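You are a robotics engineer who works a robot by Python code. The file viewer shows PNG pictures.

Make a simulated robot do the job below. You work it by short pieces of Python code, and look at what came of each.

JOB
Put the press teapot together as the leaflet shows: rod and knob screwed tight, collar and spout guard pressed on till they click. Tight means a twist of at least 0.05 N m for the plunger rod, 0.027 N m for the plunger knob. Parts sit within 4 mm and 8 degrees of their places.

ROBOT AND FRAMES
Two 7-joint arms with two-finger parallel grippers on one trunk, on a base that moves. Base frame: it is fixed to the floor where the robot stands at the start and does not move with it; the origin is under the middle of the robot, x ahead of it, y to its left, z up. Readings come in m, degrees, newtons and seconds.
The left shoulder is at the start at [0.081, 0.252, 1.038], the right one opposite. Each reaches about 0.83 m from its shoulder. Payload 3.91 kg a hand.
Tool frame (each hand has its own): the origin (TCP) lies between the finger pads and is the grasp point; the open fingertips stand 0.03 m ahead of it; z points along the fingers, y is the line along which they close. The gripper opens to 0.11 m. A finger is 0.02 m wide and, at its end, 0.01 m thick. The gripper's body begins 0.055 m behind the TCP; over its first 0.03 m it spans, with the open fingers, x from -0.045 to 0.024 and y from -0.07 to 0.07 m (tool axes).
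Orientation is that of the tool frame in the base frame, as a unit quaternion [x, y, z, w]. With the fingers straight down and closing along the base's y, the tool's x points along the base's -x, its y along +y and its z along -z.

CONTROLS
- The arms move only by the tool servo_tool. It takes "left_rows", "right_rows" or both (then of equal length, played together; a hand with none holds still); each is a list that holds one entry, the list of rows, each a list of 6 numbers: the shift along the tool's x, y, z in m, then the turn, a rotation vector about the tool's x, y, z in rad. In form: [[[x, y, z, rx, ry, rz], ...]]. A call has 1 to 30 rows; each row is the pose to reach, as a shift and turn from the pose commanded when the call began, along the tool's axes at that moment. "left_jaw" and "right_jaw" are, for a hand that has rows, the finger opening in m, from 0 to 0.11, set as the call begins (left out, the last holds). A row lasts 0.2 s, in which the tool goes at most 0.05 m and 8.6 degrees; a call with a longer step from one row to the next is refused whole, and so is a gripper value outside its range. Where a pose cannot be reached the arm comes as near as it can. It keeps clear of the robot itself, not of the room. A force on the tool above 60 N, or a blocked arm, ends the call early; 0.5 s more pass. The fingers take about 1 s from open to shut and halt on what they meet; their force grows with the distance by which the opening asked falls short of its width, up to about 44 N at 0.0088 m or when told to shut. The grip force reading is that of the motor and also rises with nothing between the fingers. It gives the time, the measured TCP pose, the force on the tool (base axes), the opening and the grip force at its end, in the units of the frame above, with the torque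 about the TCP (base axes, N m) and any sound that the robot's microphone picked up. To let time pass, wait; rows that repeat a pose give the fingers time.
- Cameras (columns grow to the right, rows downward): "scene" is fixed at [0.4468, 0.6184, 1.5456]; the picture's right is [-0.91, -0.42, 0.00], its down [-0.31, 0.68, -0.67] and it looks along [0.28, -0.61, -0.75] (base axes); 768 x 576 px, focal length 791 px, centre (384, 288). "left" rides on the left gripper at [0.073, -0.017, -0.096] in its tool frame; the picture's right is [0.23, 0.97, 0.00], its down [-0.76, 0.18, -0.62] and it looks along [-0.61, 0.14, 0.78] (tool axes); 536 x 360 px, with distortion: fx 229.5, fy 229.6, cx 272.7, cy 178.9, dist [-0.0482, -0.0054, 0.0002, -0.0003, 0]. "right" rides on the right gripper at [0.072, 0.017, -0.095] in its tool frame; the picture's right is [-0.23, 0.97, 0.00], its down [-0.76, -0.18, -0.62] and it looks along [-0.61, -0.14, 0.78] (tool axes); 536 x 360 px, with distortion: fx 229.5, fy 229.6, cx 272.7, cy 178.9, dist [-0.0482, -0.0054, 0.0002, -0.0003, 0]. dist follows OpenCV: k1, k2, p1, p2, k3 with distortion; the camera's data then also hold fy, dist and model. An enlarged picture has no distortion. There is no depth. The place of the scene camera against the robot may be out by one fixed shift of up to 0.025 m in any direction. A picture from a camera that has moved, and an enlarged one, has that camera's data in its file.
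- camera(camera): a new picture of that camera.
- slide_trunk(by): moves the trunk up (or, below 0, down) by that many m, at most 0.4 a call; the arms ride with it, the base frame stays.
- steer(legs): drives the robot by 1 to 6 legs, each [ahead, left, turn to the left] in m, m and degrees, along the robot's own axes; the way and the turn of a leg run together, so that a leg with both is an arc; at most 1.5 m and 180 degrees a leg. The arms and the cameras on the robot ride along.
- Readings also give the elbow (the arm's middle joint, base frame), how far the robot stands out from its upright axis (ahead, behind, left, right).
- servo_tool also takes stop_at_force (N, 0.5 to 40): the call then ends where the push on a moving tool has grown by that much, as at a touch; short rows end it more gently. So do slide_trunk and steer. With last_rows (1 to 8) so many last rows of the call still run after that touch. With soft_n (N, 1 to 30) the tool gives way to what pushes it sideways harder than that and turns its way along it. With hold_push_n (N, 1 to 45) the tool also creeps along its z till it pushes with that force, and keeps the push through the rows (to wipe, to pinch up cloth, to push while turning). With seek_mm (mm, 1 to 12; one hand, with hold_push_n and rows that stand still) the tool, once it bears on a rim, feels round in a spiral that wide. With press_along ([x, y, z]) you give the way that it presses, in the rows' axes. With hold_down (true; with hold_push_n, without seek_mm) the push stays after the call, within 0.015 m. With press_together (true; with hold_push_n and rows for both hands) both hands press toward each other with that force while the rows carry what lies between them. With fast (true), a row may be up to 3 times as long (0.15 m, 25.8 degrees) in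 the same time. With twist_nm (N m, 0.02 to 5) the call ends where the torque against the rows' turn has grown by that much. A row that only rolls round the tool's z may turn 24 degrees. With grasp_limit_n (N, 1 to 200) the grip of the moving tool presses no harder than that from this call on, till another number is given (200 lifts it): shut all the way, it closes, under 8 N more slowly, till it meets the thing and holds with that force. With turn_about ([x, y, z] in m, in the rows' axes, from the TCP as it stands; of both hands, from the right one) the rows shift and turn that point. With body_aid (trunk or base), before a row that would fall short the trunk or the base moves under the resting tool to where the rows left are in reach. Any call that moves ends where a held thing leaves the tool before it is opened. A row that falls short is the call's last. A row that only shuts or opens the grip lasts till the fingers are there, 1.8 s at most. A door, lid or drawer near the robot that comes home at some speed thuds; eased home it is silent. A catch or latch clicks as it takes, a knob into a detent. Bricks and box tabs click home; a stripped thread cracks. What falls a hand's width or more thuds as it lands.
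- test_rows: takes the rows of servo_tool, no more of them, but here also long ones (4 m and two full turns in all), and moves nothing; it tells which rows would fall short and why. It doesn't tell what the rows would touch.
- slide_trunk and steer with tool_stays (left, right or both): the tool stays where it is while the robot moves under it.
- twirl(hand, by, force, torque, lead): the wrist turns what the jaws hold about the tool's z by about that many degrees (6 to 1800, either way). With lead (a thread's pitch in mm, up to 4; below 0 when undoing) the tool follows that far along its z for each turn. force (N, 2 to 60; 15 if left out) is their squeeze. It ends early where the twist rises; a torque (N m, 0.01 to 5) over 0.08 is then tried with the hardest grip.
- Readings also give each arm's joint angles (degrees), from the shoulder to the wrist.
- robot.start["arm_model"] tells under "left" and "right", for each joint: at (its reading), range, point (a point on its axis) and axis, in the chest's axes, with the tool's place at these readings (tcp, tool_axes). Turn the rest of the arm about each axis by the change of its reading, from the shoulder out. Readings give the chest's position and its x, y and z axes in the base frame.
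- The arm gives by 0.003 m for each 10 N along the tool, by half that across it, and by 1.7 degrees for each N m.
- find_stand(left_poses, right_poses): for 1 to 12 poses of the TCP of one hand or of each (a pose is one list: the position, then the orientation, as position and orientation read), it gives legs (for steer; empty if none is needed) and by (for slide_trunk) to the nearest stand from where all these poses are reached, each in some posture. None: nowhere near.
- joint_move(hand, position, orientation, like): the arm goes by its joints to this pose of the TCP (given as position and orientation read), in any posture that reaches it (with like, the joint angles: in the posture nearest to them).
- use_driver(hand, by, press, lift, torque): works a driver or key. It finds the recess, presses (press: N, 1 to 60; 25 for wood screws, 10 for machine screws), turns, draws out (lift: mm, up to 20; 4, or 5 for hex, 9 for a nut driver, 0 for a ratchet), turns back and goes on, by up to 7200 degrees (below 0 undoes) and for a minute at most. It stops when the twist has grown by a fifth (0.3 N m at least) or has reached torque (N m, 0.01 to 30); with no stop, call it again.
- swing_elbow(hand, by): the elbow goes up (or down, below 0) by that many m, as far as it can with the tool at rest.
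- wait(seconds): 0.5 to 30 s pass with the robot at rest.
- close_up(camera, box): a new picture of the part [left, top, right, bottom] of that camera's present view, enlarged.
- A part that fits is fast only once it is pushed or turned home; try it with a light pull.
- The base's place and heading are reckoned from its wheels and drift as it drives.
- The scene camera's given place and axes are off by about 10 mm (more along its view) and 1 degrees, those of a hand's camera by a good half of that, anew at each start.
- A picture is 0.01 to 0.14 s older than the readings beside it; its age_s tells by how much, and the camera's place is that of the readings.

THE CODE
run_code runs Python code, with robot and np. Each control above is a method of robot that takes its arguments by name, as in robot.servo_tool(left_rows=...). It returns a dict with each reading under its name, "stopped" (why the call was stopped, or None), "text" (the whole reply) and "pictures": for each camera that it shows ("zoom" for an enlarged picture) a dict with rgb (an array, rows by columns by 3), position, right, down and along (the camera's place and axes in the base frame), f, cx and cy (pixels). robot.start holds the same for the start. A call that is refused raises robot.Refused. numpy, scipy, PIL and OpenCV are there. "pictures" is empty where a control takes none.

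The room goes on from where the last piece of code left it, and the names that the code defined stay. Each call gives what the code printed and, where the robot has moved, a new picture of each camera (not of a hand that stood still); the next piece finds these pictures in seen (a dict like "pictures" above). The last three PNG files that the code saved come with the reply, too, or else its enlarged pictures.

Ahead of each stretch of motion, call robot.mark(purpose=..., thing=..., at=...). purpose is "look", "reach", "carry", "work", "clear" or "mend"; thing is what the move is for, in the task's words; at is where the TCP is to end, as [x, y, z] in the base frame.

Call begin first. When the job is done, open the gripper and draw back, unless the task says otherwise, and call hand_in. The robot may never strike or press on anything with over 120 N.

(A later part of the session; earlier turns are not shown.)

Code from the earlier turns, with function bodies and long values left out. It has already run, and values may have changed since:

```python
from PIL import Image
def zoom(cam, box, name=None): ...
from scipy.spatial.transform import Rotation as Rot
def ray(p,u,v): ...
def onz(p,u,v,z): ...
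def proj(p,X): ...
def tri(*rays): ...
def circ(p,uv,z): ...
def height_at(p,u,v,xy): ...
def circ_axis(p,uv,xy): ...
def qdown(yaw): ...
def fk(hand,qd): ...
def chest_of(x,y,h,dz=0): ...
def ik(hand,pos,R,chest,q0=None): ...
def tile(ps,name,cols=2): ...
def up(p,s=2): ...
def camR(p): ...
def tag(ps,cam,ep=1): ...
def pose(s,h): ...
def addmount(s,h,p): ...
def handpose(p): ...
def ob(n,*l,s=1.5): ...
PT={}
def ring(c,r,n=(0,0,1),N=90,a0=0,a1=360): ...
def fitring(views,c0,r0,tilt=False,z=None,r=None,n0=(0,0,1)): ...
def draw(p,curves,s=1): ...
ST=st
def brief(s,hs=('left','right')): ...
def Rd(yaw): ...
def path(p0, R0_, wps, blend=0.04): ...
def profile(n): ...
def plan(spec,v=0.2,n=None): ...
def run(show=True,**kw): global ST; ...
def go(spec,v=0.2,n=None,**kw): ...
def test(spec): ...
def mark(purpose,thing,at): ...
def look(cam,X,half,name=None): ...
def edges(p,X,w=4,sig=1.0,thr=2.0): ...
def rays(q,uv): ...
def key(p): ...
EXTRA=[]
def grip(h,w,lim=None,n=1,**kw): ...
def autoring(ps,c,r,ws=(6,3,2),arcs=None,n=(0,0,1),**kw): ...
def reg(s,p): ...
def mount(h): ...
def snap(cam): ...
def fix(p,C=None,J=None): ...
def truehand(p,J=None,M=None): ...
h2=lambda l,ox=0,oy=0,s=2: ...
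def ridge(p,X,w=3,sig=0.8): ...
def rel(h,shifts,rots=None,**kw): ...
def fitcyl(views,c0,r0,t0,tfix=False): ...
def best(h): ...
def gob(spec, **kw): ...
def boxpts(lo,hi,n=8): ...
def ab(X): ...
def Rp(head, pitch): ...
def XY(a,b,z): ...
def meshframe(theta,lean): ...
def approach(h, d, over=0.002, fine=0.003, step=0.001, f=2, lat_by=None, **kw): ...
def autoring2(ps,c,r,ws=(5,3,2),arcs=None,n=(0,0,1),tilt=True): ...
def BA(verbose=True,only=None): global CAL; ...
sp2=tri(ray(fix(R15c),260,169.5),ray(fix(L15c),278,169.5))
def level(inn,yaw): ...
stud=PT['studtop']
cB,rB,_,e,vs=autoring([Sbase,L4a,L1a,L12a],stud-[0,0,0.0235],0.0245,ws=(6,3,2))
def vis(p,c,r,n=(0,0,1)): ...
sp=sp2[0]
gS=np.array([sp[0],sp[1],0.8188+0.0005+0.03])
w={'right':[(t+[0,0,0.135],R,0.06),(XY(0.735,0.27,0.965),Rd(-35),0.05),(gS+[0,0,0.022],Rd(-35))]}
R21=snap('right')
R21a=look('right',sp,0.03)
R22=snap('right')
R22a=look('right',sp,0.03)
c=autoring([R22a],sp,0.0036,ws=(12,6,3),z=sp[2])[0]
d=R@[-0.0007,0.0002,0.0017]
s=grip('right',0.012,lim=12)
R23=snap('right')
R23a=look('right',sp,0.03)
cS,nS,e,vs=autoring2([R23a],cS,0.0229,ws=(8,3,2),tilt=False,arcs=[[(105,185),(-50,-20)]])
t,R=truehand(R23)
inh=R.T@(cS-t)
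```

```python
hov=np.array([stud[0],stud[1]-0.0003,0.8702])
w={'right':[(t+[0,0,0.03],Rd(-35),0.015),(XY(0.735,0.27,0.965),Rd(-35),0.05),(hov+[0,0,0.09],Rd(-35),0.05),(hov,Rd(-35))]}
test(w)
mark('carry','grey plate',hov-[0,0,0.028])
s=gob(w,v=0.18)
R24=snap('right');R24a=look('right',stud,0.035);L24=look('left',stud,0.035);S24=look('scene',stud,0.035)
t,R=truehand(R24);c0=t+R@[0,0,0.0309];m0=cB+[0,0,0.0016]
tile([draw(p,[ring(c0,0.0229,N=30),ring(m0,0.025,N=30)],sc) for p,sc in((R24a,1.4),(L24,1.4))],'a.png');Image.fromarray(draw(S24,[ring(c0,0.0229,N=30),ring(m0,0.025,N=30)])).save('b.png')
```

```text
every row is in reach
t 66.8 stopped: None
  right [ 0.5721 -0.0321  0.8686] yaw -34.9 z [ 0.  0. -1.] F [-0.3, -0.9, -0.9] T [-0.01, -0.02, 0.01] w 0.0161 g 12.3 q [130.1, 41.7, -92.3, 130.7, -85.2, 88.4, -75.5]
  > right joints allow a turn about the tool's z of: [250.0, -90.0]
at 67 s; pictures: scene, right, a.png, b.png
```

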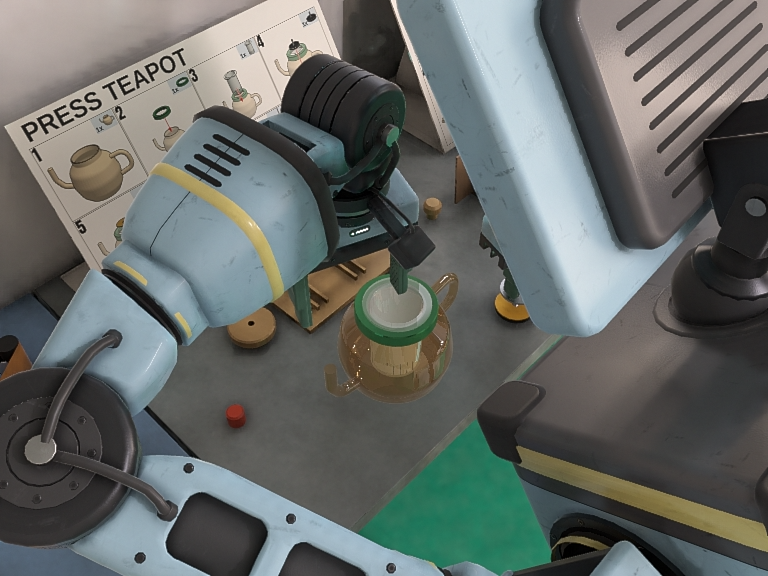

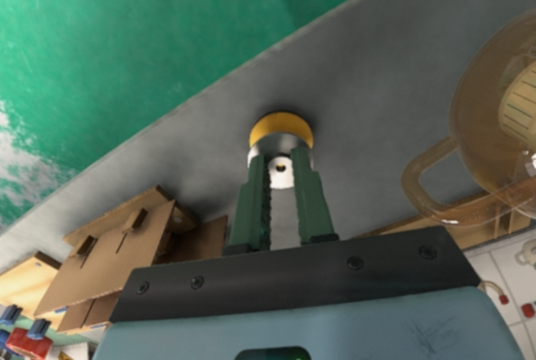

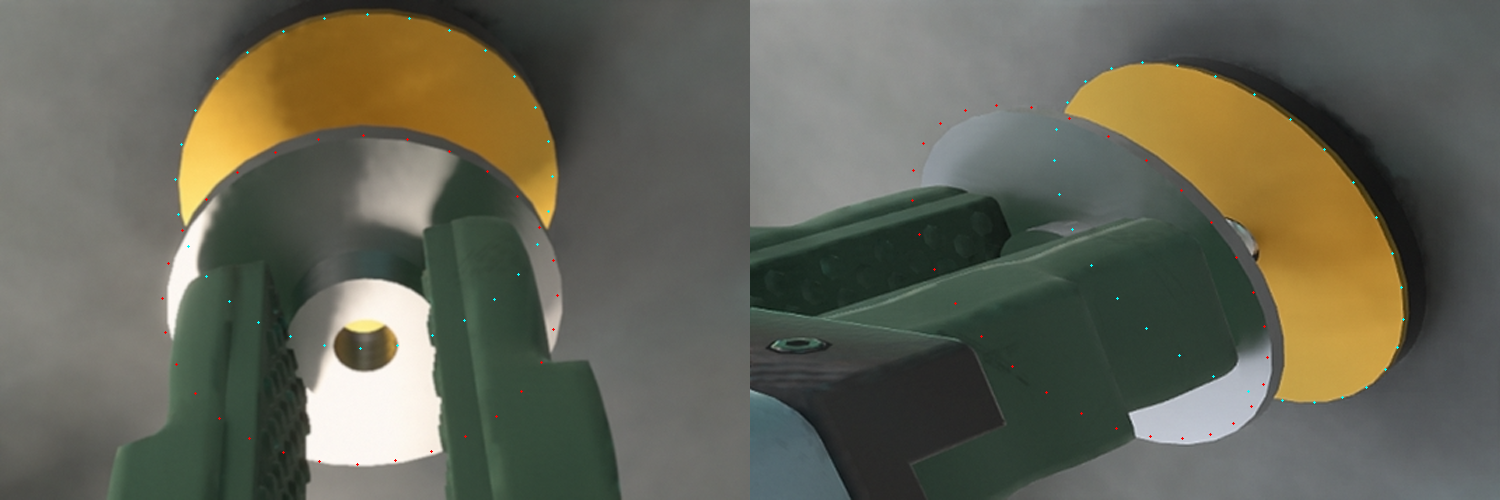

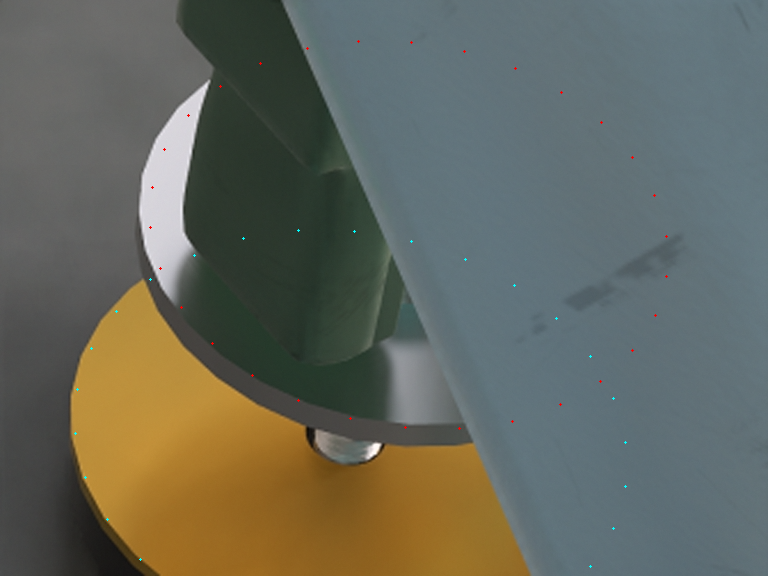

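```python
pv=[(R24a,h2([(167,305),(365,138),(563,305),(365,466),(230,182),(500,180)],s=1.4)),(L24,h2([(921,175),(1190,445),(1271,365),(1180,192),(1000,109)],750,0,1.4)),(S24,[(139,210),(210,80),(420,425),(250,375)])]
c,_,_,e=fitring(pv,c0,0.0229,r=0.0229);print(c,e)
c,_,e,vs=autoring2([R24a,L24,S24],c,0.0229,ws=(3,2),tilt=False,arcs=[[(55,235),(-50,-20)],[(10,210)],[(0,130)]]);print(c,e)
m,_,e,vm=autoring2([R24a,L24,S24],m0,0.025,ws=(5,3,2),tilt=False,arcs=[[(60,230)],[(20,200)],[(0,70)]]);print(m,e,m-c)
print(fitring(vs[:2],c,0.0229)[:2],fitring(vm[:2],m,0.025)[:2])
```

```text
[ 0.5735 -0.0316  0.8372] 0.17874676769789877
[ 0.5734 -0.0318  0.837 ] 0.12793413054999758
[ 0.5742 -0.0305  0.8094] 0.08337802050949888 [ 0.0008  0.0013 -0.0276]
(array([ 0.5734, -0.0318,  0.8369]), np.float64(0.02286575951717568)) (array([ 0.5741, -0.0304,  0.8092]), np.float64(0.024871088153774146))
at 67 s; pictures: none, as the robot has not moved
```

```python
mark('carry','grey plate',[stud[0],stud[1],0.843])
s=rel('right',[[0.0007,0.001,-z] for z in (0.001,0.003,0.005,0.008,0.012,0.017,0.021,0.0235,0.025)],stop_at_force=2.5)
R25=snap('right');R25a=look('right',cB+[0,0,0.008],0.035);L25=look('left',cB+[0,0,0.008],0.035);S25=look('scene',cB+[0,0,0.008],0.035,'b.png')
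tile([R25a,L25],'a.png')
```

```text
t 69.5 stopped: stopped in row 9 (right hand): the force on the tool changed by as much as was asked; the commanded pose now lies on the row's line, as far along as the tool got
  right [ 0.5733 -0.0321  0.8424] yaw -34.9 z [ 0.  0. -1.] F [-0.6, -0.3, 0.1] T [-0.03, 0.0, -0.05] w 0.0161 g 12.7 q [127.1, 41.4, -94.1, 130.4, -89.4, 86.9, -75.3]
  > right joints allow a turn about the tool's z of: [240.0, -90.0]
  > stopped in row 9 (right hand): the force on the tool changed by as much as was asked; the commanded pose now lies on the row's line, as far along as the tool got
at 70 s; pictures: scene, right, b.png, a.png
```

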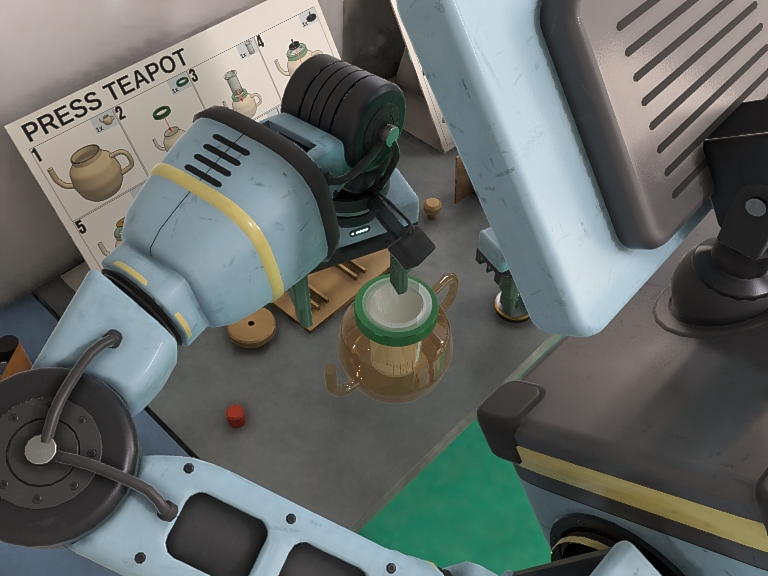

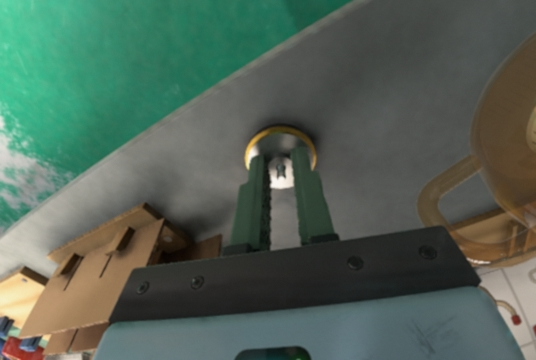

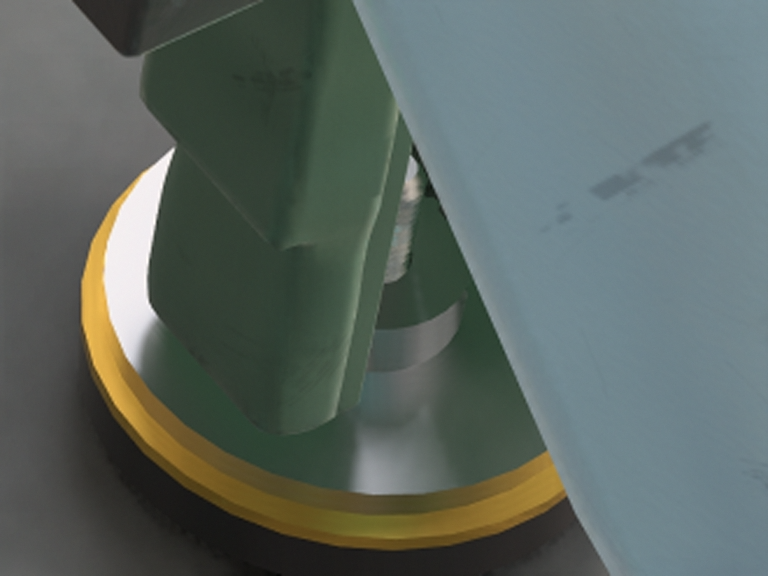

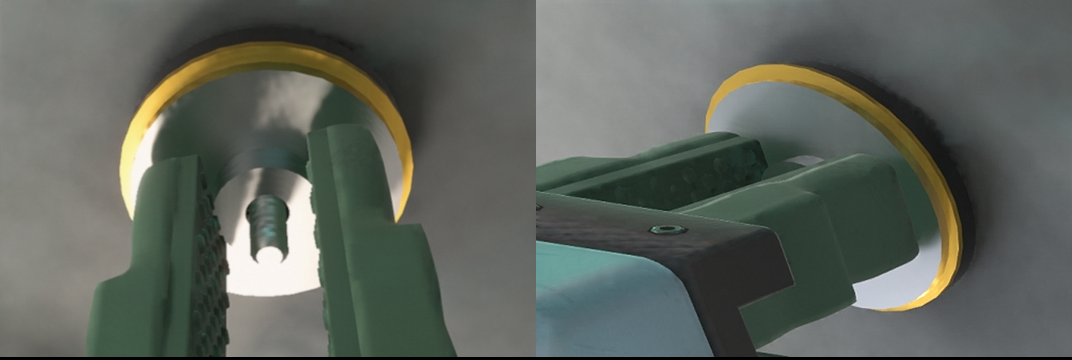

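```python
t,R=pose(ST,'right')
a=zoom('left',[0,0,150,260]);tag([a],'left')
G=np.array([[x,0,z] for x in np.arange(-0.06,0.101,0.01) for z in np.arange(-0.14,0.031,0.01)])
B=t+boxpts([-0.045,-0.055,-0.085],[0.024,0.055,-0.055],15)@R.T
tile([draw(a,[B],2)],'a.png',1)
c,_,e,vs=autoring2([S25],m,0.025,ws=(8,4,2),tilt=False,arcs=[[(0,130)]]) if False else (None,)*4
print(autoring([S25],m,0.025,ws=(10,4,2),z=m[2],arcs=[[(0,130)]])[:2],autoring([S24],m,0.025,ws=(4,2),z=m[2],arcs=[[(0,70)]])[:2],m)
```

```text
(array([ 0.5746, -0.0293,  0.8094]), np.float64(0.024704154481615007)) (array([ 0.5745, -0.0305,  0.8094]), np.float64(0.02485669656120151)) [ 0.5742 -0.0305  0.8094]
at 70 s; pictures: a.png
```

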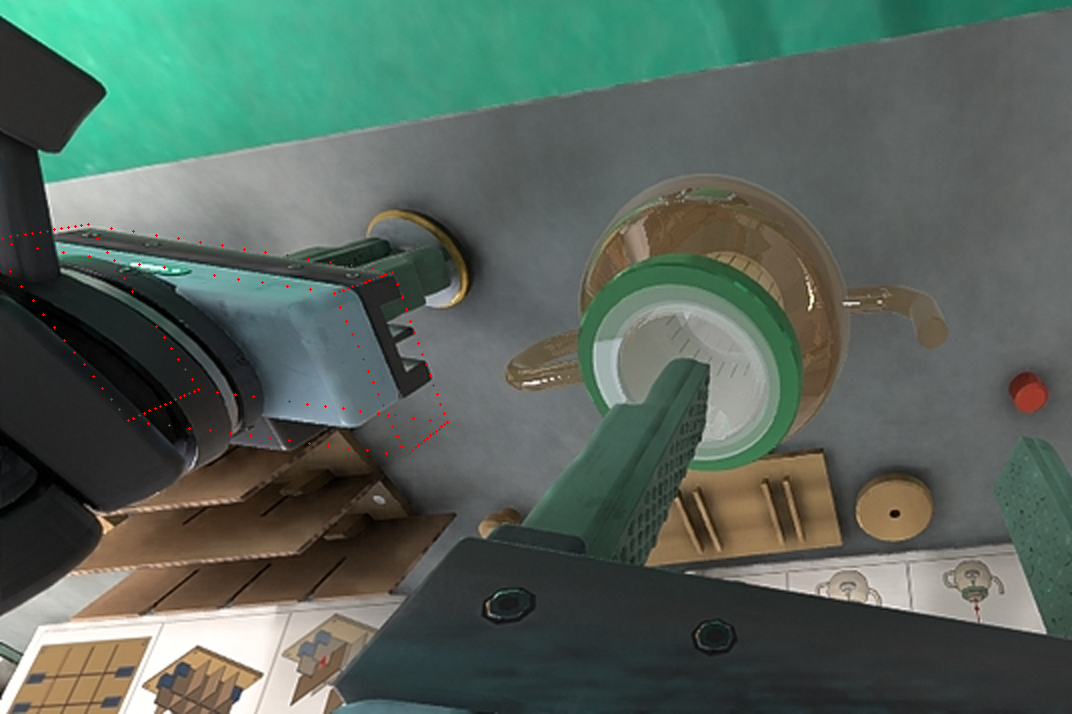

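```python
from scipy.spatial import cKDTree
def solid(lo,hi,st=0.008):
    g=[np.linspace(a,b,max(2,int((b-a)/st)+1)) for a,b in zip(lo,hi)]; return np.array(np.meshgrid(*g)).reshape(3,-1).T
def handpts(h,w=0.03):
    sy=-1 if h=='left' else 1
    P=[solid([-0.024,-0.057,-0.105],[0.024,0.057,-0.055]),solid([-0.045,-0.022,-0.105],[-0.024,0.022,-0.06]),solid([0.058,sy*0.02-0.02,-0.13],[0.105,sy*0.02+0.02,-0.083]),solid([0.02,sy*0.012-0.008,-0.13],[0.07,sy*0.012+0.008,-0.105])]
    P+=[solid([-0.01,w/2,-0.055],[0.01,w/2+0.013,0.03],0.005)*[1,k,1] for k in(-1,1)]
    P+=[ring([0,0,z],0.036 if z>-0.15 else 0.052,N=24) for z in np.arange(-0.23,-0.10,0.01)]
    return np.concatenate(P)
pc=np.array([0.6715,0.1185]);ud=(PT['spout'][:2]-pc)/np.linalg.norm(PT['spout'][:2]-pc)
POT=np.concatenate([ring(np.r_[pc,z],np.interp(z,[0.80,0.82,0.85,0.875,0.90,0.925],[0.042,0.06,0.067,0.062,0.046,0.045]),N=50) for z in np.arange(0.80,0.926,0.005)]+[np.array([np.r_[pc+ud*a,z] for a,z in [(-0.054,0.897),(-0.062,0.901),(-0.07,0.904),(-0.08,0.903),(-0.092,0.899),(-0.103,0.888),(-0.111,0.865),(-0.10,0.84),(0.107,0.908),(0.094,0.908),(0.107,0.88)]])])
CARD=np.array([XY(*p) for p in np.r_[solid([0.535,-0.13,0.8],[0.74,0.03,0.885],0.01),solid([0.60,0.03,0.8],[0.61,0.06,0.885],0.01),solid([0.725,0.03,0.8],[0.735,0.062,0.885],0.01)]])
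def clear(spec,v=0.2,obs=None):
    rows=plan(spec,v);ch=(np.array(ST['chest position']),np.array(ST['chest axes']).T);n=len(next(iter(rows.values()))[0])
    T={k:cKDTree(x) for k,x in (obs or dict(pot=POT,card=CARD)).items()};q={h:ST[h+'_joint angles'] for h in('left','right')};res={}
    for i in range(n):
        W={}
        for h in('left','right'):
            t0,R0_=pose(ST,h);r=rows[h+'_rows'][0][i] if h+'_rows' in rows else np.zeros(6);t=t0+R0_@r[:3];R=R0_@Rot.from_rotvec(r[3:]).as_matrix();W[h]=t+handpts(h)@R.T
            if h+'_rows' not in rows: continue
            q[h],e,el=ik(h,t,R,ch,q[h]);fa=np.linspace(el,t-0.19*R[:,2],20)
            for k in T:
                res.setdefault((h,k),[]).append(T[k].query(W[h])[0].min());res.setdefault((h+' forearm',k),[]).append(T[k].query(fa)[0].min()-0.06)
        res.setdefault('hands',[]).append(cKDTree(W['left']).query(W['right'])[0].min())
    for k,x in res.items(): print(k,'min %.3f at row %d/%d, end %.3f'%(min(x),np.argmin(x)+1,n,x[-1]))
cB2=np.array([0.5743,-0.0305]);HH=-60
RH=Rp(HH,39);hd=np.array([np.cos(np.radians(HH)),np.sin(np.radians(HH)),0])
holdTCP=np.r_[cB2,0.8115]-0.004*hd-RH@[0.0097,0,0.03];print(holdTCP)
t=pose(ST,'right')[0];rodg=np.array([0.7777,-0.0629,0.911])
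w={'right':[(t+[0,0,0.125],Rd(-35),0.06),(rodg+[0,0,0.055],Rd(-19),0.03),(rodg+[0,0,0.035],Rd(-19))],
   'left':[(XY(0.545,0.29,0.99),Rp(-50,68),0.05),(holdTCP+[0,0,0.055],RH,0.03),(holdTCP+[0,0,0.02],RH)]}
clear(w,0.15);test(w)
```

```text
[ 0.5637 -0.0121  0.8379]
('left', 'pot') min 0.018 at row 10/19, end 0.039
('left forearm', 'pot') min 0.052 at row 19/19, end 0.052
('left', 'card') min 0.092 at row 17/19, end 0.092
('left forearm', 'card') min 0.218 at row 19/19, end 0.218
('right', 'pot') min 0.028 at row 1/19, end 0.123
('right forearm', 'pot') min 0.106 at row 1/19, end 0.207
('right', 'card') min 0.055 at row 1/19, end 0.108
('right forearm', 'card') min 0.097 at row 1/19, end 0.148
hands min 0.007 at row 9/19, end 0.150
every row is in reach
at 70 s; pictures: scene
```

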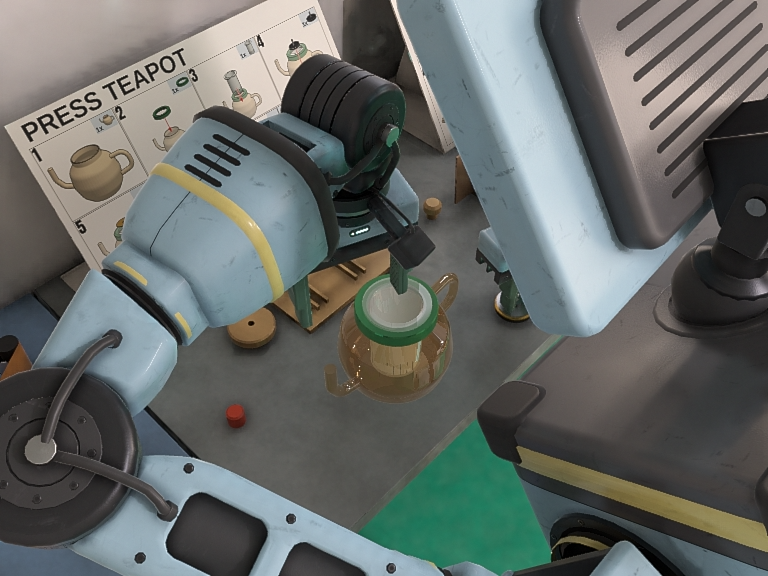

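```python
_plan=plan;DELAY={}
def plan(spec,v=0.2,n=None):
    if not DELAY: return _plan(spec,v,n)
    out={}
    for h in spec:
        r=_plan({h:spec[h]},v,n)[h+'_rows'][0]; out[h+'_rows']=[[[0.]*6]*DELAY.get(h,0)+r]
    N=max(len(r[0]) for r in out.values())
    for k,r in out.items(): r[0]+= [r[0][-1]]*(N-len(r[0]))
    return out
DELAY={'left':6}
w['left'][0]=(XY(0.53,0.28,0.985),Rp(-48,68),0.05)
clear(w,0.17);tr=robot.test_rows(**plan(w,0.17))['text'];print(tr)
if 'every row' in tr:
    mark('clear','grey plate',t+[0,0,0.1])
    s=grip('right',0.028,show=False)
    mark('reach','plunger rod',rodg)
    s=gob(w,v=0.17,left_jaw=0.026)
    print(s['left_elbow'])
DELAY={}
```

```text
('left', 'pot') min 0.022 at row 14/23, end 0.039
('left forearm', 'pot') min 0.054 at row 23/23, end 0.054
('left', 'card') min 0.092 at row 21/23, end 0.092
('left forearm', 'card') min 0.218 at row 23/23, end 0.218
('right', 'pot') min 0.029 at row 1/23, end 0.123
('right forearm', 'pot') min 0.108 at row 1/23, end 0.207
('right', 'card') min 0.055 at row 1/23, end 0.108
('right forearm', 'card') min 0.098 at row 1/23, end 0.148
hands min 0.081 at row 10/23, end 0.150
every row is in reach
t 75.2 stopped: None
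  left [ 0.5635 -0.0112  0.8577] yaw -59.8 z [ 0.389 -0.675 -0.627] F [0.0, 0.1, 0.3] T [0.01, 0.02, -0.01] w 0.0253 g 0.0 q [132.8, -1.1, -107.1, 127.5, -146.6, 75.8, -76.3]
  right [ 0.7782 -0.0623  0.9488] yaw -18.9 z [ 0.006 -0.001 -1.   ] F [-0.1, 0.2, -1.0] T [-0.03, 0.02, 0.01] w 0.0282 g 0.2 q [133.4, 21.3, -87.2, 77.7, -82.6, 97.8, -123.2]
  > left joints allow a turn about the tool's z of: [60.0, -290.0]
  > right joints allow a turn about the tool's z of: [300.0, -40.0]
[0.717, 0.2991, 1.0799]
at 75 s; pictures: scene, right, left
```

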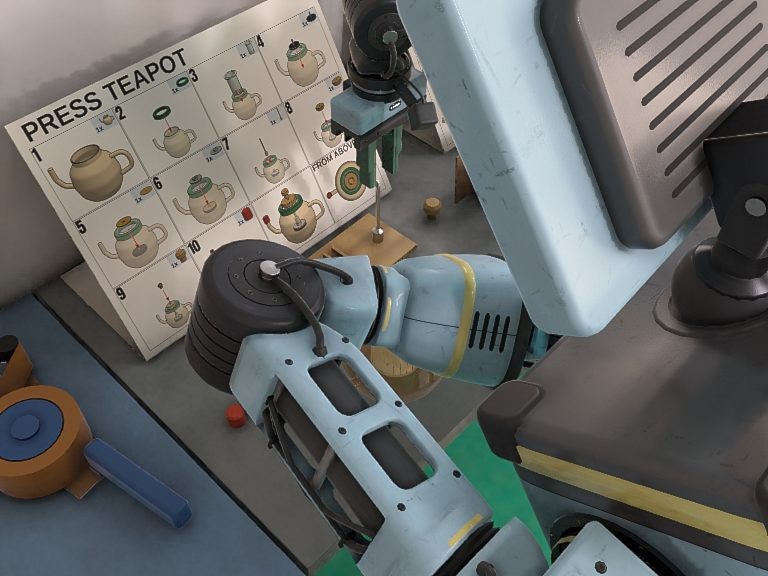

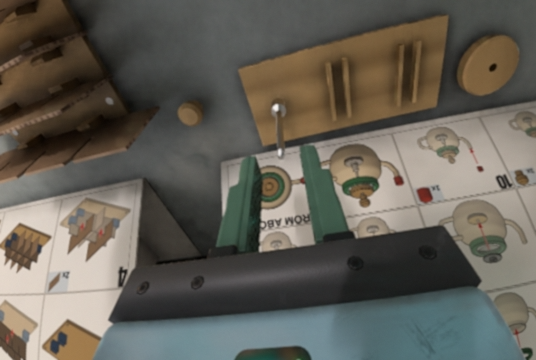

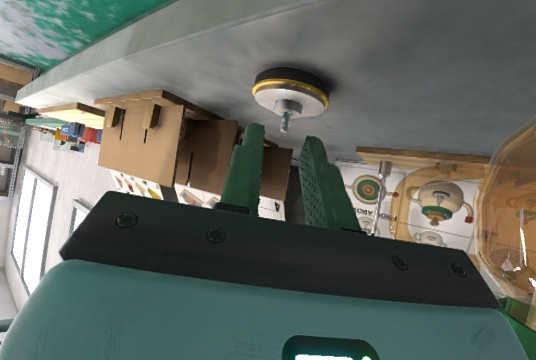

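```python
rt=np.array([0.7777,-0.0629,0.9102])
R26=snap('right');L26=snap('left')
R26a=zoom('right',[250,95,310,170]);tag([R26a],'right');S26=look('scene',rt,0.03);L26a=look('left',cB+[0,0,0.012],0.028);L26b=look('left',rt-[0,0,0.05],0.06)
R26b=look('right',PT['knob'],0.02);R26c=look('right',PT['lid'],0.03)
tile([R26a,L26a,L26b,R26b,R26c,S26['rgb'][108:468,116:652]],'a.png')
print(proj(fix(R26a),rt),proj(fix(S26),rt)-[116,108],proj(fix(L26a),stud),proj(fix(R26b),PT['knob']),proj(fix(R26c),PT['lid']))
```

```text
[[260.7022 297.2302]] [[265.7464 184.4285]] [[251.4989 249.0538]] [[274.2541 188.6015]] [[250.8444 197.1356]]
at 75 s; pictures: a.png
```

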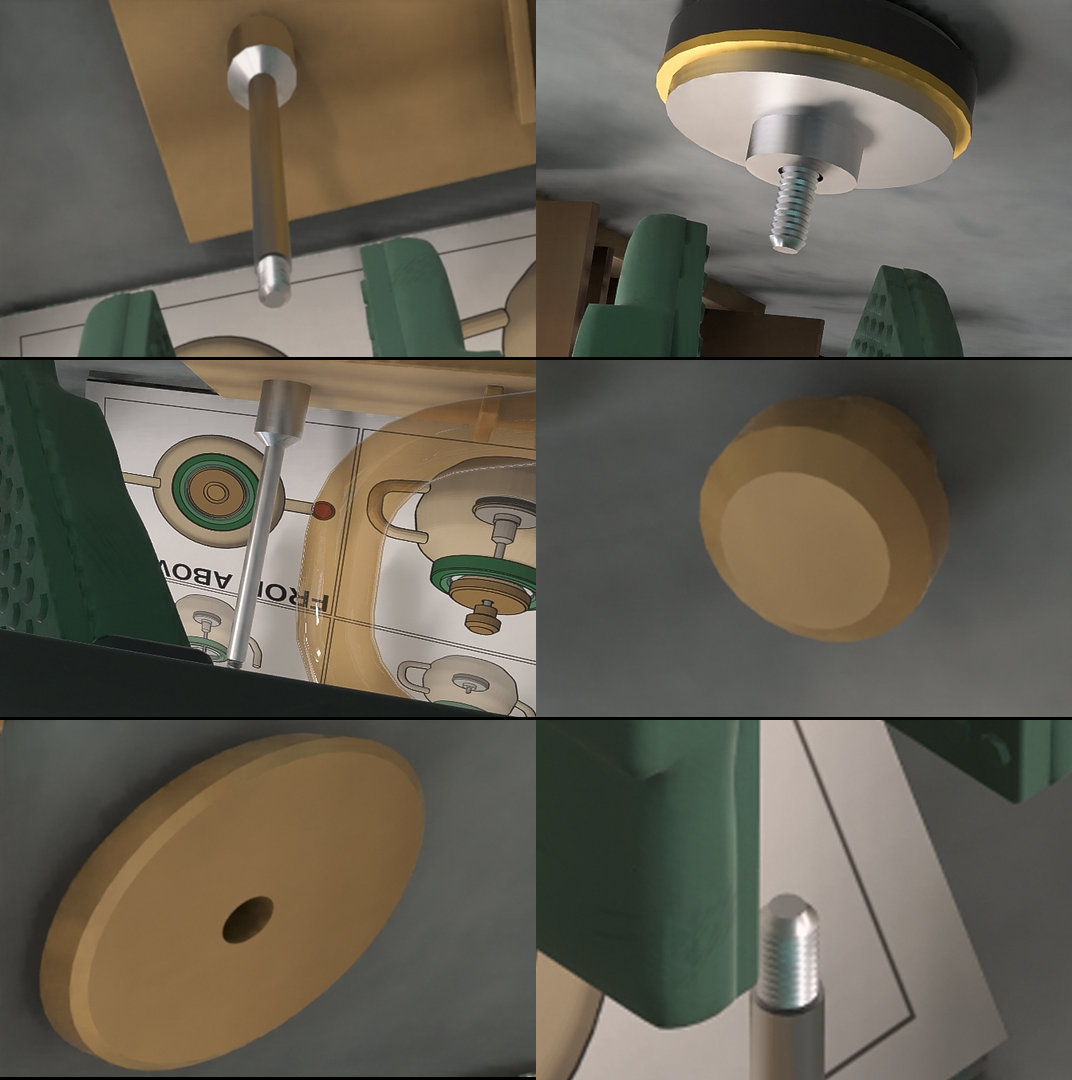

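```python
ob('rod2',(R26a,276,298),(S26,251+116,186+108));ob('knob',(R26b,269,190));ob('lid',(R26c,247.5,200))
ob('boss2',(R26a,262,76),(L26b,279,74),s=2)
ob('stud2',(L26a,250,249.5));PT['stud2']=stud.copy()
EXTRA.append(lambda P,H:(P['stud2']-P['studtop'])/[0.0006,0.0006,0.0001]);EXTRA.append(lambda P,H:(P['rod2']-P['boss2'])[:2]/0.0002)
BA(only=['rod2','boss2','stud2','studtop','knob','lid','guard','spout','neck'])
t,R=truehand(R26);print('rod in tool',R.T@(PT['rod2']-t),R.T@(PT['boss2']-t),t,R[:,2])
c,_,e,vs=autoring2([L26a],np.r_[cB2,0.8115],0.0229,ws=(6,3,2),tilt=False);tl,Rl=truehand(L26);print(c,e,'corner->centre',c-(tl+Rl@[0.0097,0,0.03]),Rl.T@(c-tl))
```

```text
scene [-0.0073 -0.0211 -0.0103 -0.0134 -0.0016 -0.0082] [0.0016 0.0015 0.0014 0.0016 0.0017 0.0014]
left [-0.0065  0.0032 -0.0026  0.0017  0.0041 -0.0125] [0.0003 0.0003 0.0005 0.0018 0.0016 0.0011]
right [-0.0054 -0.0072 -0.0152  0.0082  0.0004  0.0036] [0.0003 0.0004 0.0006 0.0019 0.0018 0.0012]
odo [ 0.0037  0.0006 -0.0012] [0.0012 0.0023 0.0031]
fing [0.0096 0.0561 0.03  ] [0.0001 0.0002 0.0002]
boss2 [ 0.7778 -0.0603  0.8254] [0.0005 0.0006 0.0009] 
guard [0.8019 0.2563 0.8198] [0.0005 0.0004 0.0009] 
knob [ 0.7332 -0.1414  0.8264] [0.0005 0.0009 0.0012] 
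lid [0.8506 0.1423 0.8198] [0.0005 0.0004 0.0008] 
neck [0.6716 0.1185 0.9006] [0.0004 0.0004 0.0009] 0.0389
rod2 [ 0.7778 -0.0603  0.9126] [0.0005 0.0005 0.0007] 
spout [0.7013 0.2139 0.9083] [0.0005 0.0004 0.0008] 
stud2 [ 0.574  -0.0309  0.8306] [0.0006 0.0007 0.0005] 
studtop [ 0.5739 -0.0309  0.8306] [0.0004 0.0004 0.0005] 
jit rms [0.0004 0.0006 0.0006 0.0007 0.0005 0.0004]
rod in tool [0.0006 0.0013 0.0357] [0.0009 0.0014 0.1229] [ 0.7777 -0.0617  0.9483] [ 0.0036 -0.0014 -1.    ]
[ 0.5721 -0.0281  0.8136] 0.2991947703353155 corner->centre [ 0.0004 -0.0023 -0.0175] [ 0.022  -0.0008  0.0427]
at 75 s; pictures: none, as the robot has not moved
```

```python
def rel2(sh,**kw):
    a={}
    for h,L in sh.items():
        R=pose(ST,h)[1];a[h+'_rows']=[[[float(x) for x in np.r_[R.T@np.array(d,float),0,0,0]] for d in L]]
    return run(**a,**kw)
dR=np.array([0.0001,0.0014,-0.0358]);dL=0.0015*hd+np.array([-0.0005,-0.0003,-0.0175]);pr=profile(6)
mark('reach','plunger rod',[0.7778,-0.0603,0.9125])
s=rel2({'right':[dR*[min(1,3*f),min(1,3*f),f] for f in pr],'left':[dL*[min(1,3*f),min(1,3*f),f] for f in pr]},right_jaw=0.018,grasp_limit_n=20)
R27=snap('right');R27a=zoom('right',[245,105,320,235]);tag([R27a],'right')
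L27=snap('left');L27a=look('left',cB+[0,0,0.012],0.03)
t,R=truehand(R27);ax=t+np.array([[0,0,z] for z in np.arange(0,0.106,0.005)])@R.T
tile([draw(R27a,[ax],2)[:,300:800],up(L27a,1.5)],'a.png')
```

```text
t 76.7 stopped: None
  left [ 0.5645 -0.0133  0.8406] yaw -59.8 z [ 0.389 -0.675 -0.627] F [-0.3, -0.3, 0.6] T [0.02, 0.02, 0.0] w 0.0253 g 0.2 q [130.8, -1.8, -109.4, 126.1, -149.4, 75.3, -75.7]
  right [ 0.7764 -0.062   0.9141] yaw -18.9 z [ 0.004 -0.001 -1.   ] F [0.3, -0.7, -0.8] T [0.02, -0.01, 0.03] w 0.017 g 0.0 q [130.3, 21.8, -88.4, 79.4, -84.9, 94.8, -122.4]
  > left joints allow a turn about the tool's z of: [50.0, -280.0]
  > right joints allow a turn about the tool's z of: [300.0, -50.0]
at 77 s; pictures: scene, right, left, a.png
```

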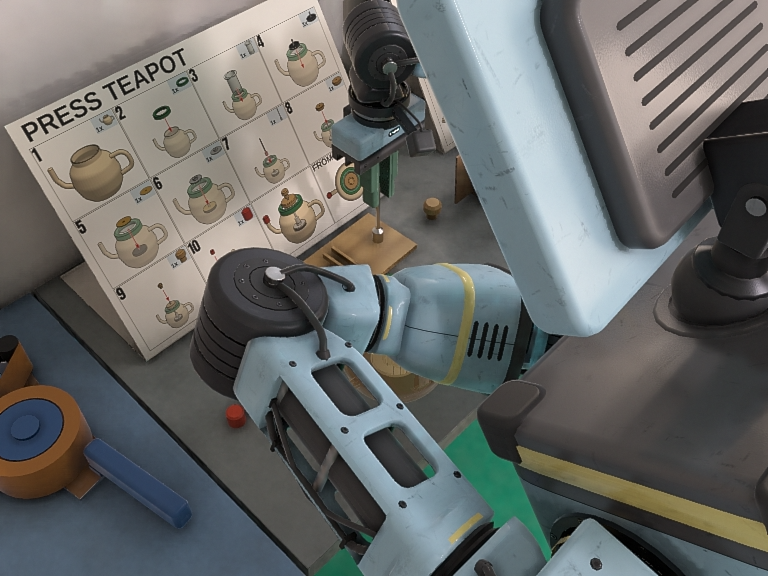

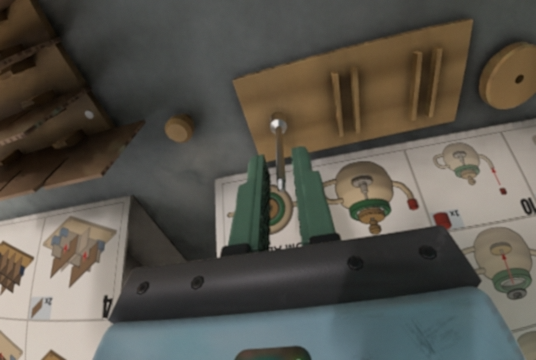

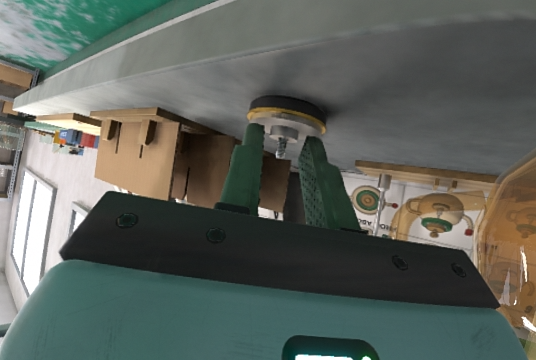

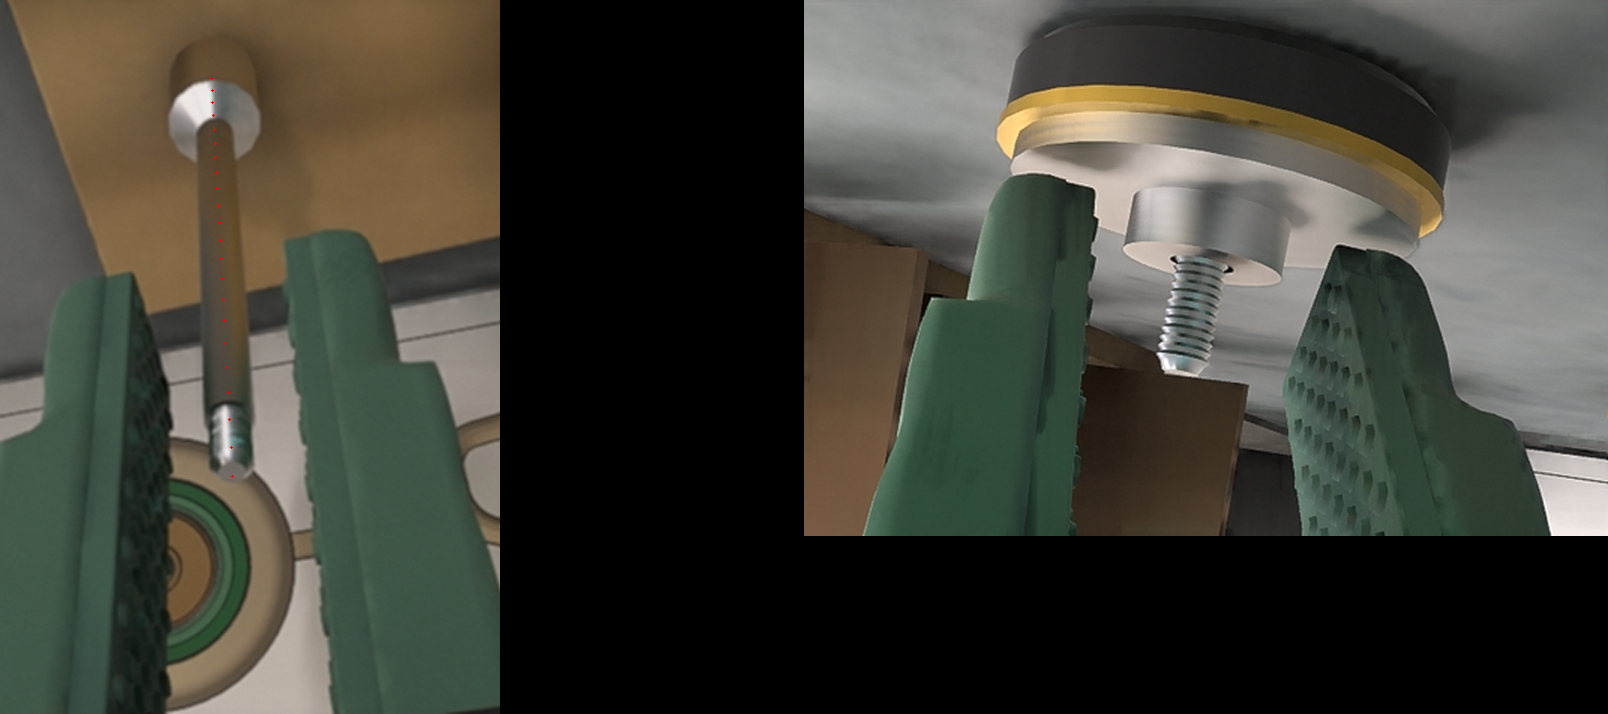

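```python
s=grip('right',0.0,lim=20)
mark('work','base plate',holdTCP)
Rl=pose(ST,'left')[1]
s=run(left_rows=[[[0.]*6]*4],hold_push_n=14,hold_down=True,press_along=[float(x) for x in Rl.T@[0,0,-1]])
R28=snap('right');R28a=zoom('right',[245,105,320,235]);tag([R28a],'right')
L28=snap('left');L28a=look('left',cB+[0,0,0.012],0.03)
t,R=truehand(R28);ax=t+np.array([[0,0,z] for z in np.arange(0,0.106,0.005)])@R.T
tile([draw(R28a,[ax],2)[:,300:800],up(L28a,1.5)],'a.png')
```

```text
t 78.1 stopped: None
  right [ 0.7765 -0.062   0.914 ] yaw -18.9 z [ 0.004 -0.001 -1.   ] F [-0.3, 1.0, -0.7] T [0.0, 0.0, -0.01] w 0.0048 g 23.1 q [130.3, 21.8, -88.4, 79.4, -84.9, 94.8, -122.5]
  > right joints allow a turn about the tool's z of: [300.0, -50.0]
t 79.1 stopped: None
  left [ 0.5646 -0.0139  0.8385] yaw -59.9 z [ 0.395 -0.685 -0.612] F [0.7, 0.0, 14.8] T [-0.17, -0.22, 0.04] w 0.0253 g 0.0 q [130.3, -2.0, -110.0, 126.0, -151.1, 75.7, -75.2]
  > left joints allow a turn about the tool's z of: [40.0, -280.0]
at 79 s; pictures: scene, right, a.png
```

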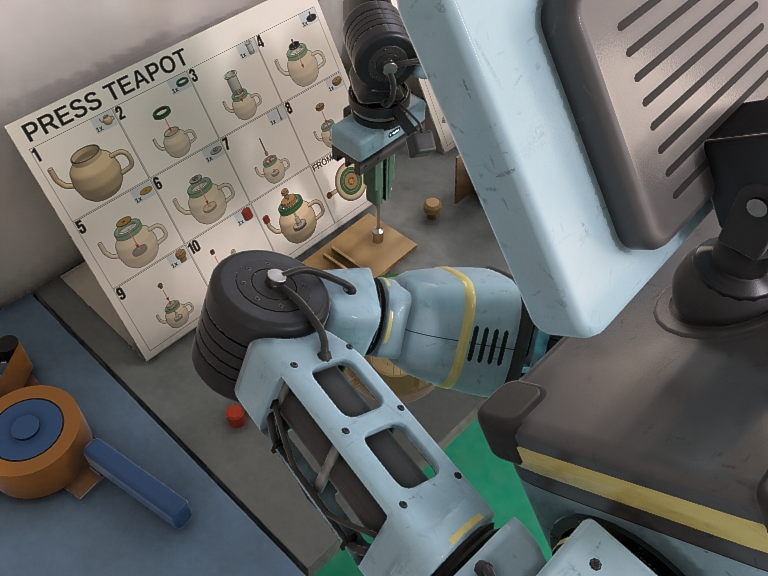

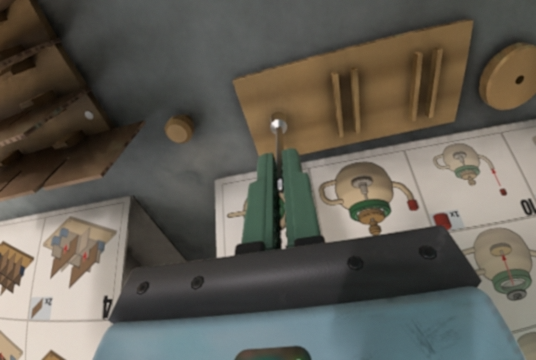

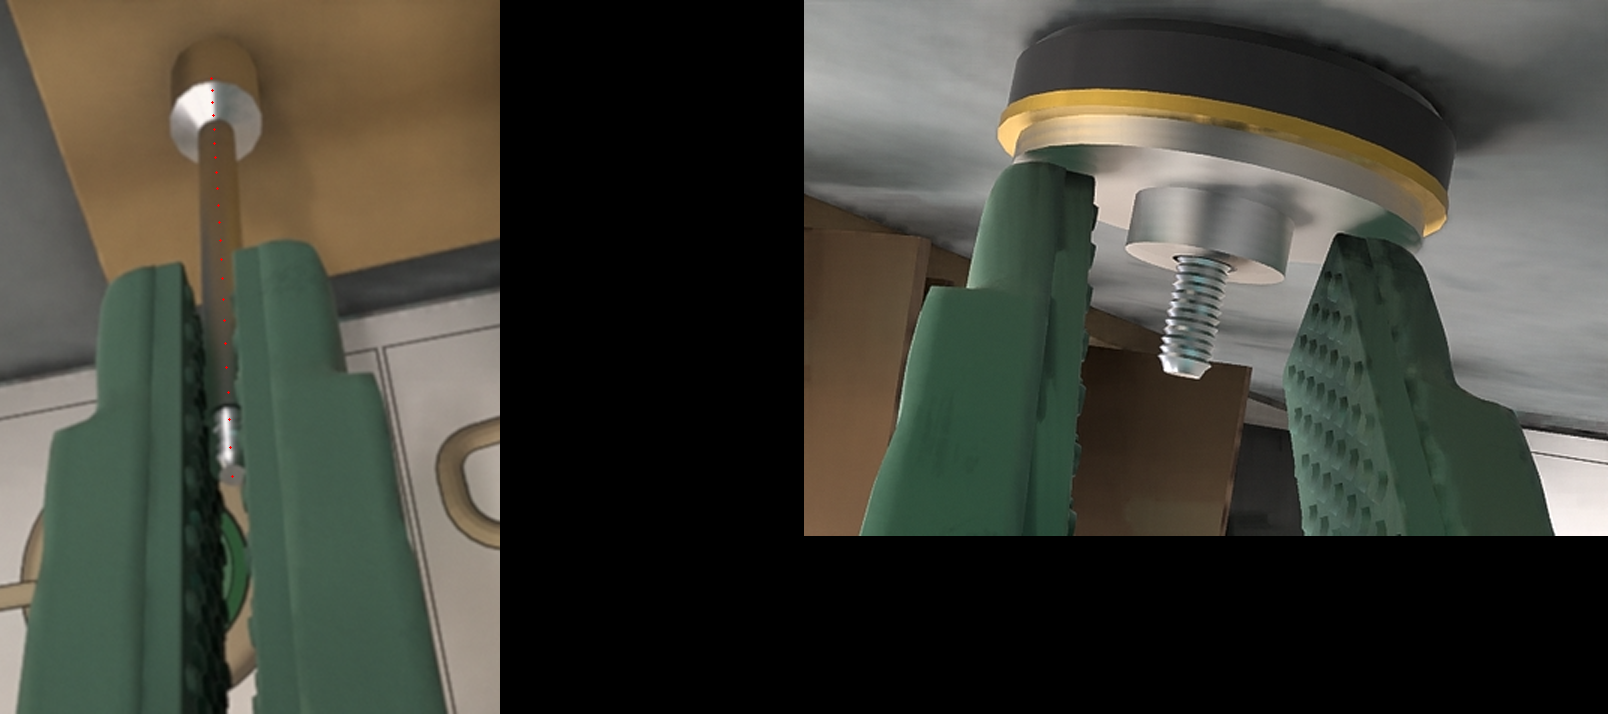

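```python
stud=PT['stud2'].copy();hov=np.array([stud[0],stud[1],0.9418])
w={'right':[(t+[0,0,0.05],Rd(-19),0.03),(hov+[0,0,0.02],Rd(20),0.02),(hov,Rd(20))]}
clear(w,0.16);tr=robot.test_rows(**plan(w,0.16))['text'];print(tr)
if 'every row' in tr:
    mark('carry','plunger rod',hov-[0,0,0.006])
    s=gob(w,v=0.16);brief(s,['left'])
    R29=snap('right');R29a=look('right',stud,0.02);L29=snap('left');L29a=look('left',stud+[0,0,0.005],0.022)
    tile([up(R29a,1.4),up(L29a,1.4)],'a.png')
```

```text
('right', 'pot') min 0.053 at row 10/15, end 0.074
('right forearm', 'pot') min 0.185 at row 1/15, end 0.186
('right', 'card') min 0.083 at row 15/15, end 0.083
('right forearm', 'card') min 0.131 at row 1/15, end 0.140
hands min 0.010 at row 15/15, end 0.010
every row is in reach
t 82.5 stopped: None
  right [ 0.575  -0.0306  0.9424] yaw 19.7 z [-0.     0.002 -1.   ] F [-0.2, 0.5, -0.5] T [0.01, 0.0, -0.01] w 0.0048 g 22.7 q [132.5, 40.5, -80.5, 127.3, -75.2, 97.7, -130.6]
  > right joints allow a turn about the tool's z of: [310.0, -40.0]
t 82.5 stopped: None
  left [ 0.5644 -0.0139  0.8385] yaw -59.9 z [ 0.395 -0.685 -0.612] F [-0.3, -0.4, 13.3] T [-0.15, -0.22, -0.04] w 0.0253 g 0.1 q [130.3, -2.0, -109.9, 126.0, -151.1, 75.7, -75.2]
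  > right joints allow a turn about the tool's z of: [310.0, -40.0]
at 83 s; pictures: scene, right, a.png
```

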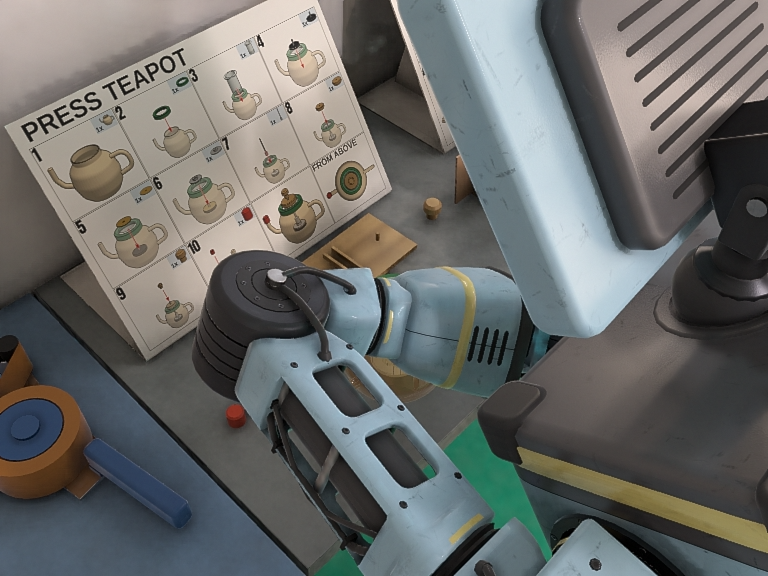

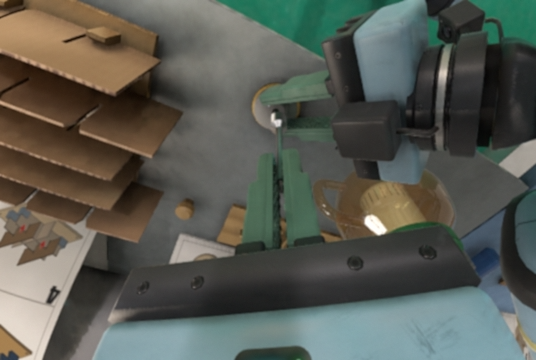

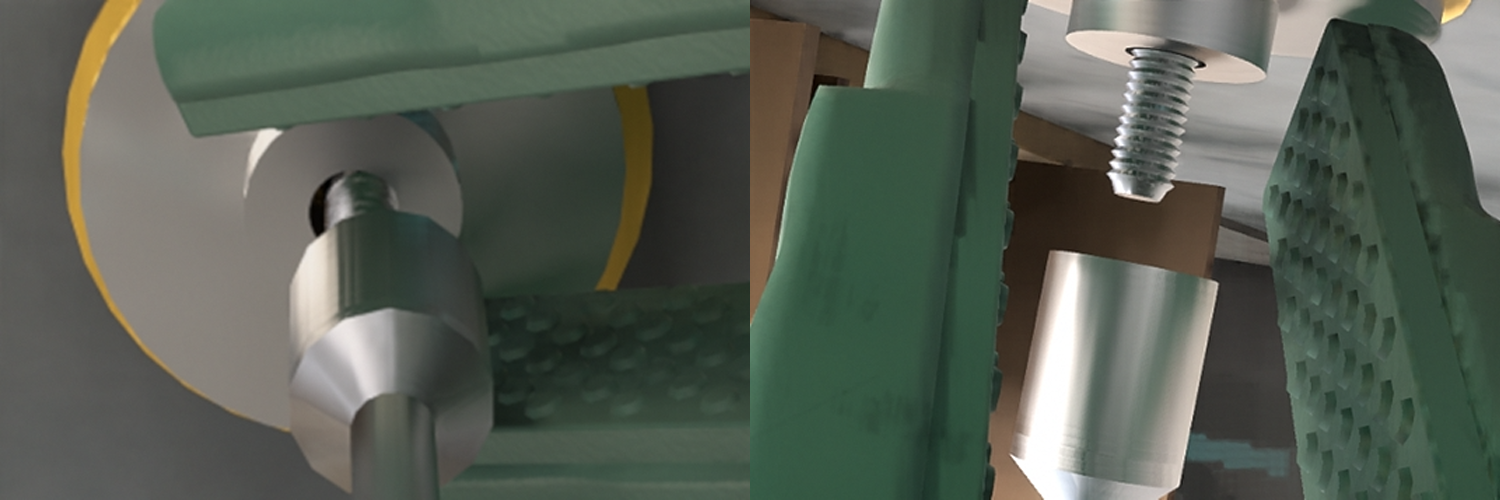

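```python
def P2(*l): return tri(*[ray(fix(p),*h2([(u,v)],ox,0,sc)[0]) for p,u,v,ox,sc in l])
sb=P2((L29a,1167,59,750,1.4),(R29a,359,208,0,1.4));bt=P2((L29a,1097,471,750,1.4),(R29a,391,402,0,1.4));print(sb,bt,sb[0]-bt[0])
o=fix(L29a)['position'];dv=(stud-o)*[1,1,0];dv/=np.linalg.norm(dv);lat=np.array([-dv[1],dv[0],0])
for n,(u,v) in dict(studtop=(1138.5,200),studbase=(1167,59),bossbot=(1134,267),bosstop=(1097,471)).items():
    oo,d=ray(fix(L29a),*h2([(u,v)],750,0,1.4)[0]);X=oo+d*((stud-oo)@dv)/(d@dv);print(n,round((X-stud)@lat*1000,2),X[2])
t,R=truehand(R29);print(lat,t,R.T@(bt[0]-t))
```

```text
(array([ 0.5752, -0.0316,  0.818 ]), [0.0003360201860123333, 0.00033602018601224247]) (array([ 0.575 , -0.0298,  0.8549]), [0.0003987692828030713, 0.00039876928280316553]) [ 0.0002 -0.0017 -0.0368]
studtop 0.79 0.8310187294146268
studbase 0.83 0.8183903568366256
bossbot 1.55 0.8368618728974465
bosstop 1.85 0.8550364781149905
[0.7765 0.6301 0.    ] [ 0.5748 -0.0306  0.9424] [-0.0007  0.0005  0.0875]
at 83 s; pictures: none, as the robot has not moved
```

```python
s=rel('right',[[0.0002,-0.001,-0.002],[0.0003,-0.0017,-0.0045]])
R30=snap('right');R30a=look('right',stud,0.02);L30=snap('left');L30a=look('left',stud+[0,0,0.005],0.022)
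tile([up(R30a,1.4),up(L30a,1.4)],'a.png')
```

```text
t 83.2 stopped: None
  right [ 0.574  -0.032   0.9373] yaw 19.7 z [-0.     0.002 -1.   ] F [0.2, 0.5, 0.2] T [-0.01, -0.02, 0.01] w 0.0048 g 22.5 q [133.2, 40.9, -82.1, 127.5, -75.6, 96.5, -130.9]
  > right joints allow a turn about the tool's z of: [310.0, -40.0]
at 83 s; pictures: scene, right, a.png
```

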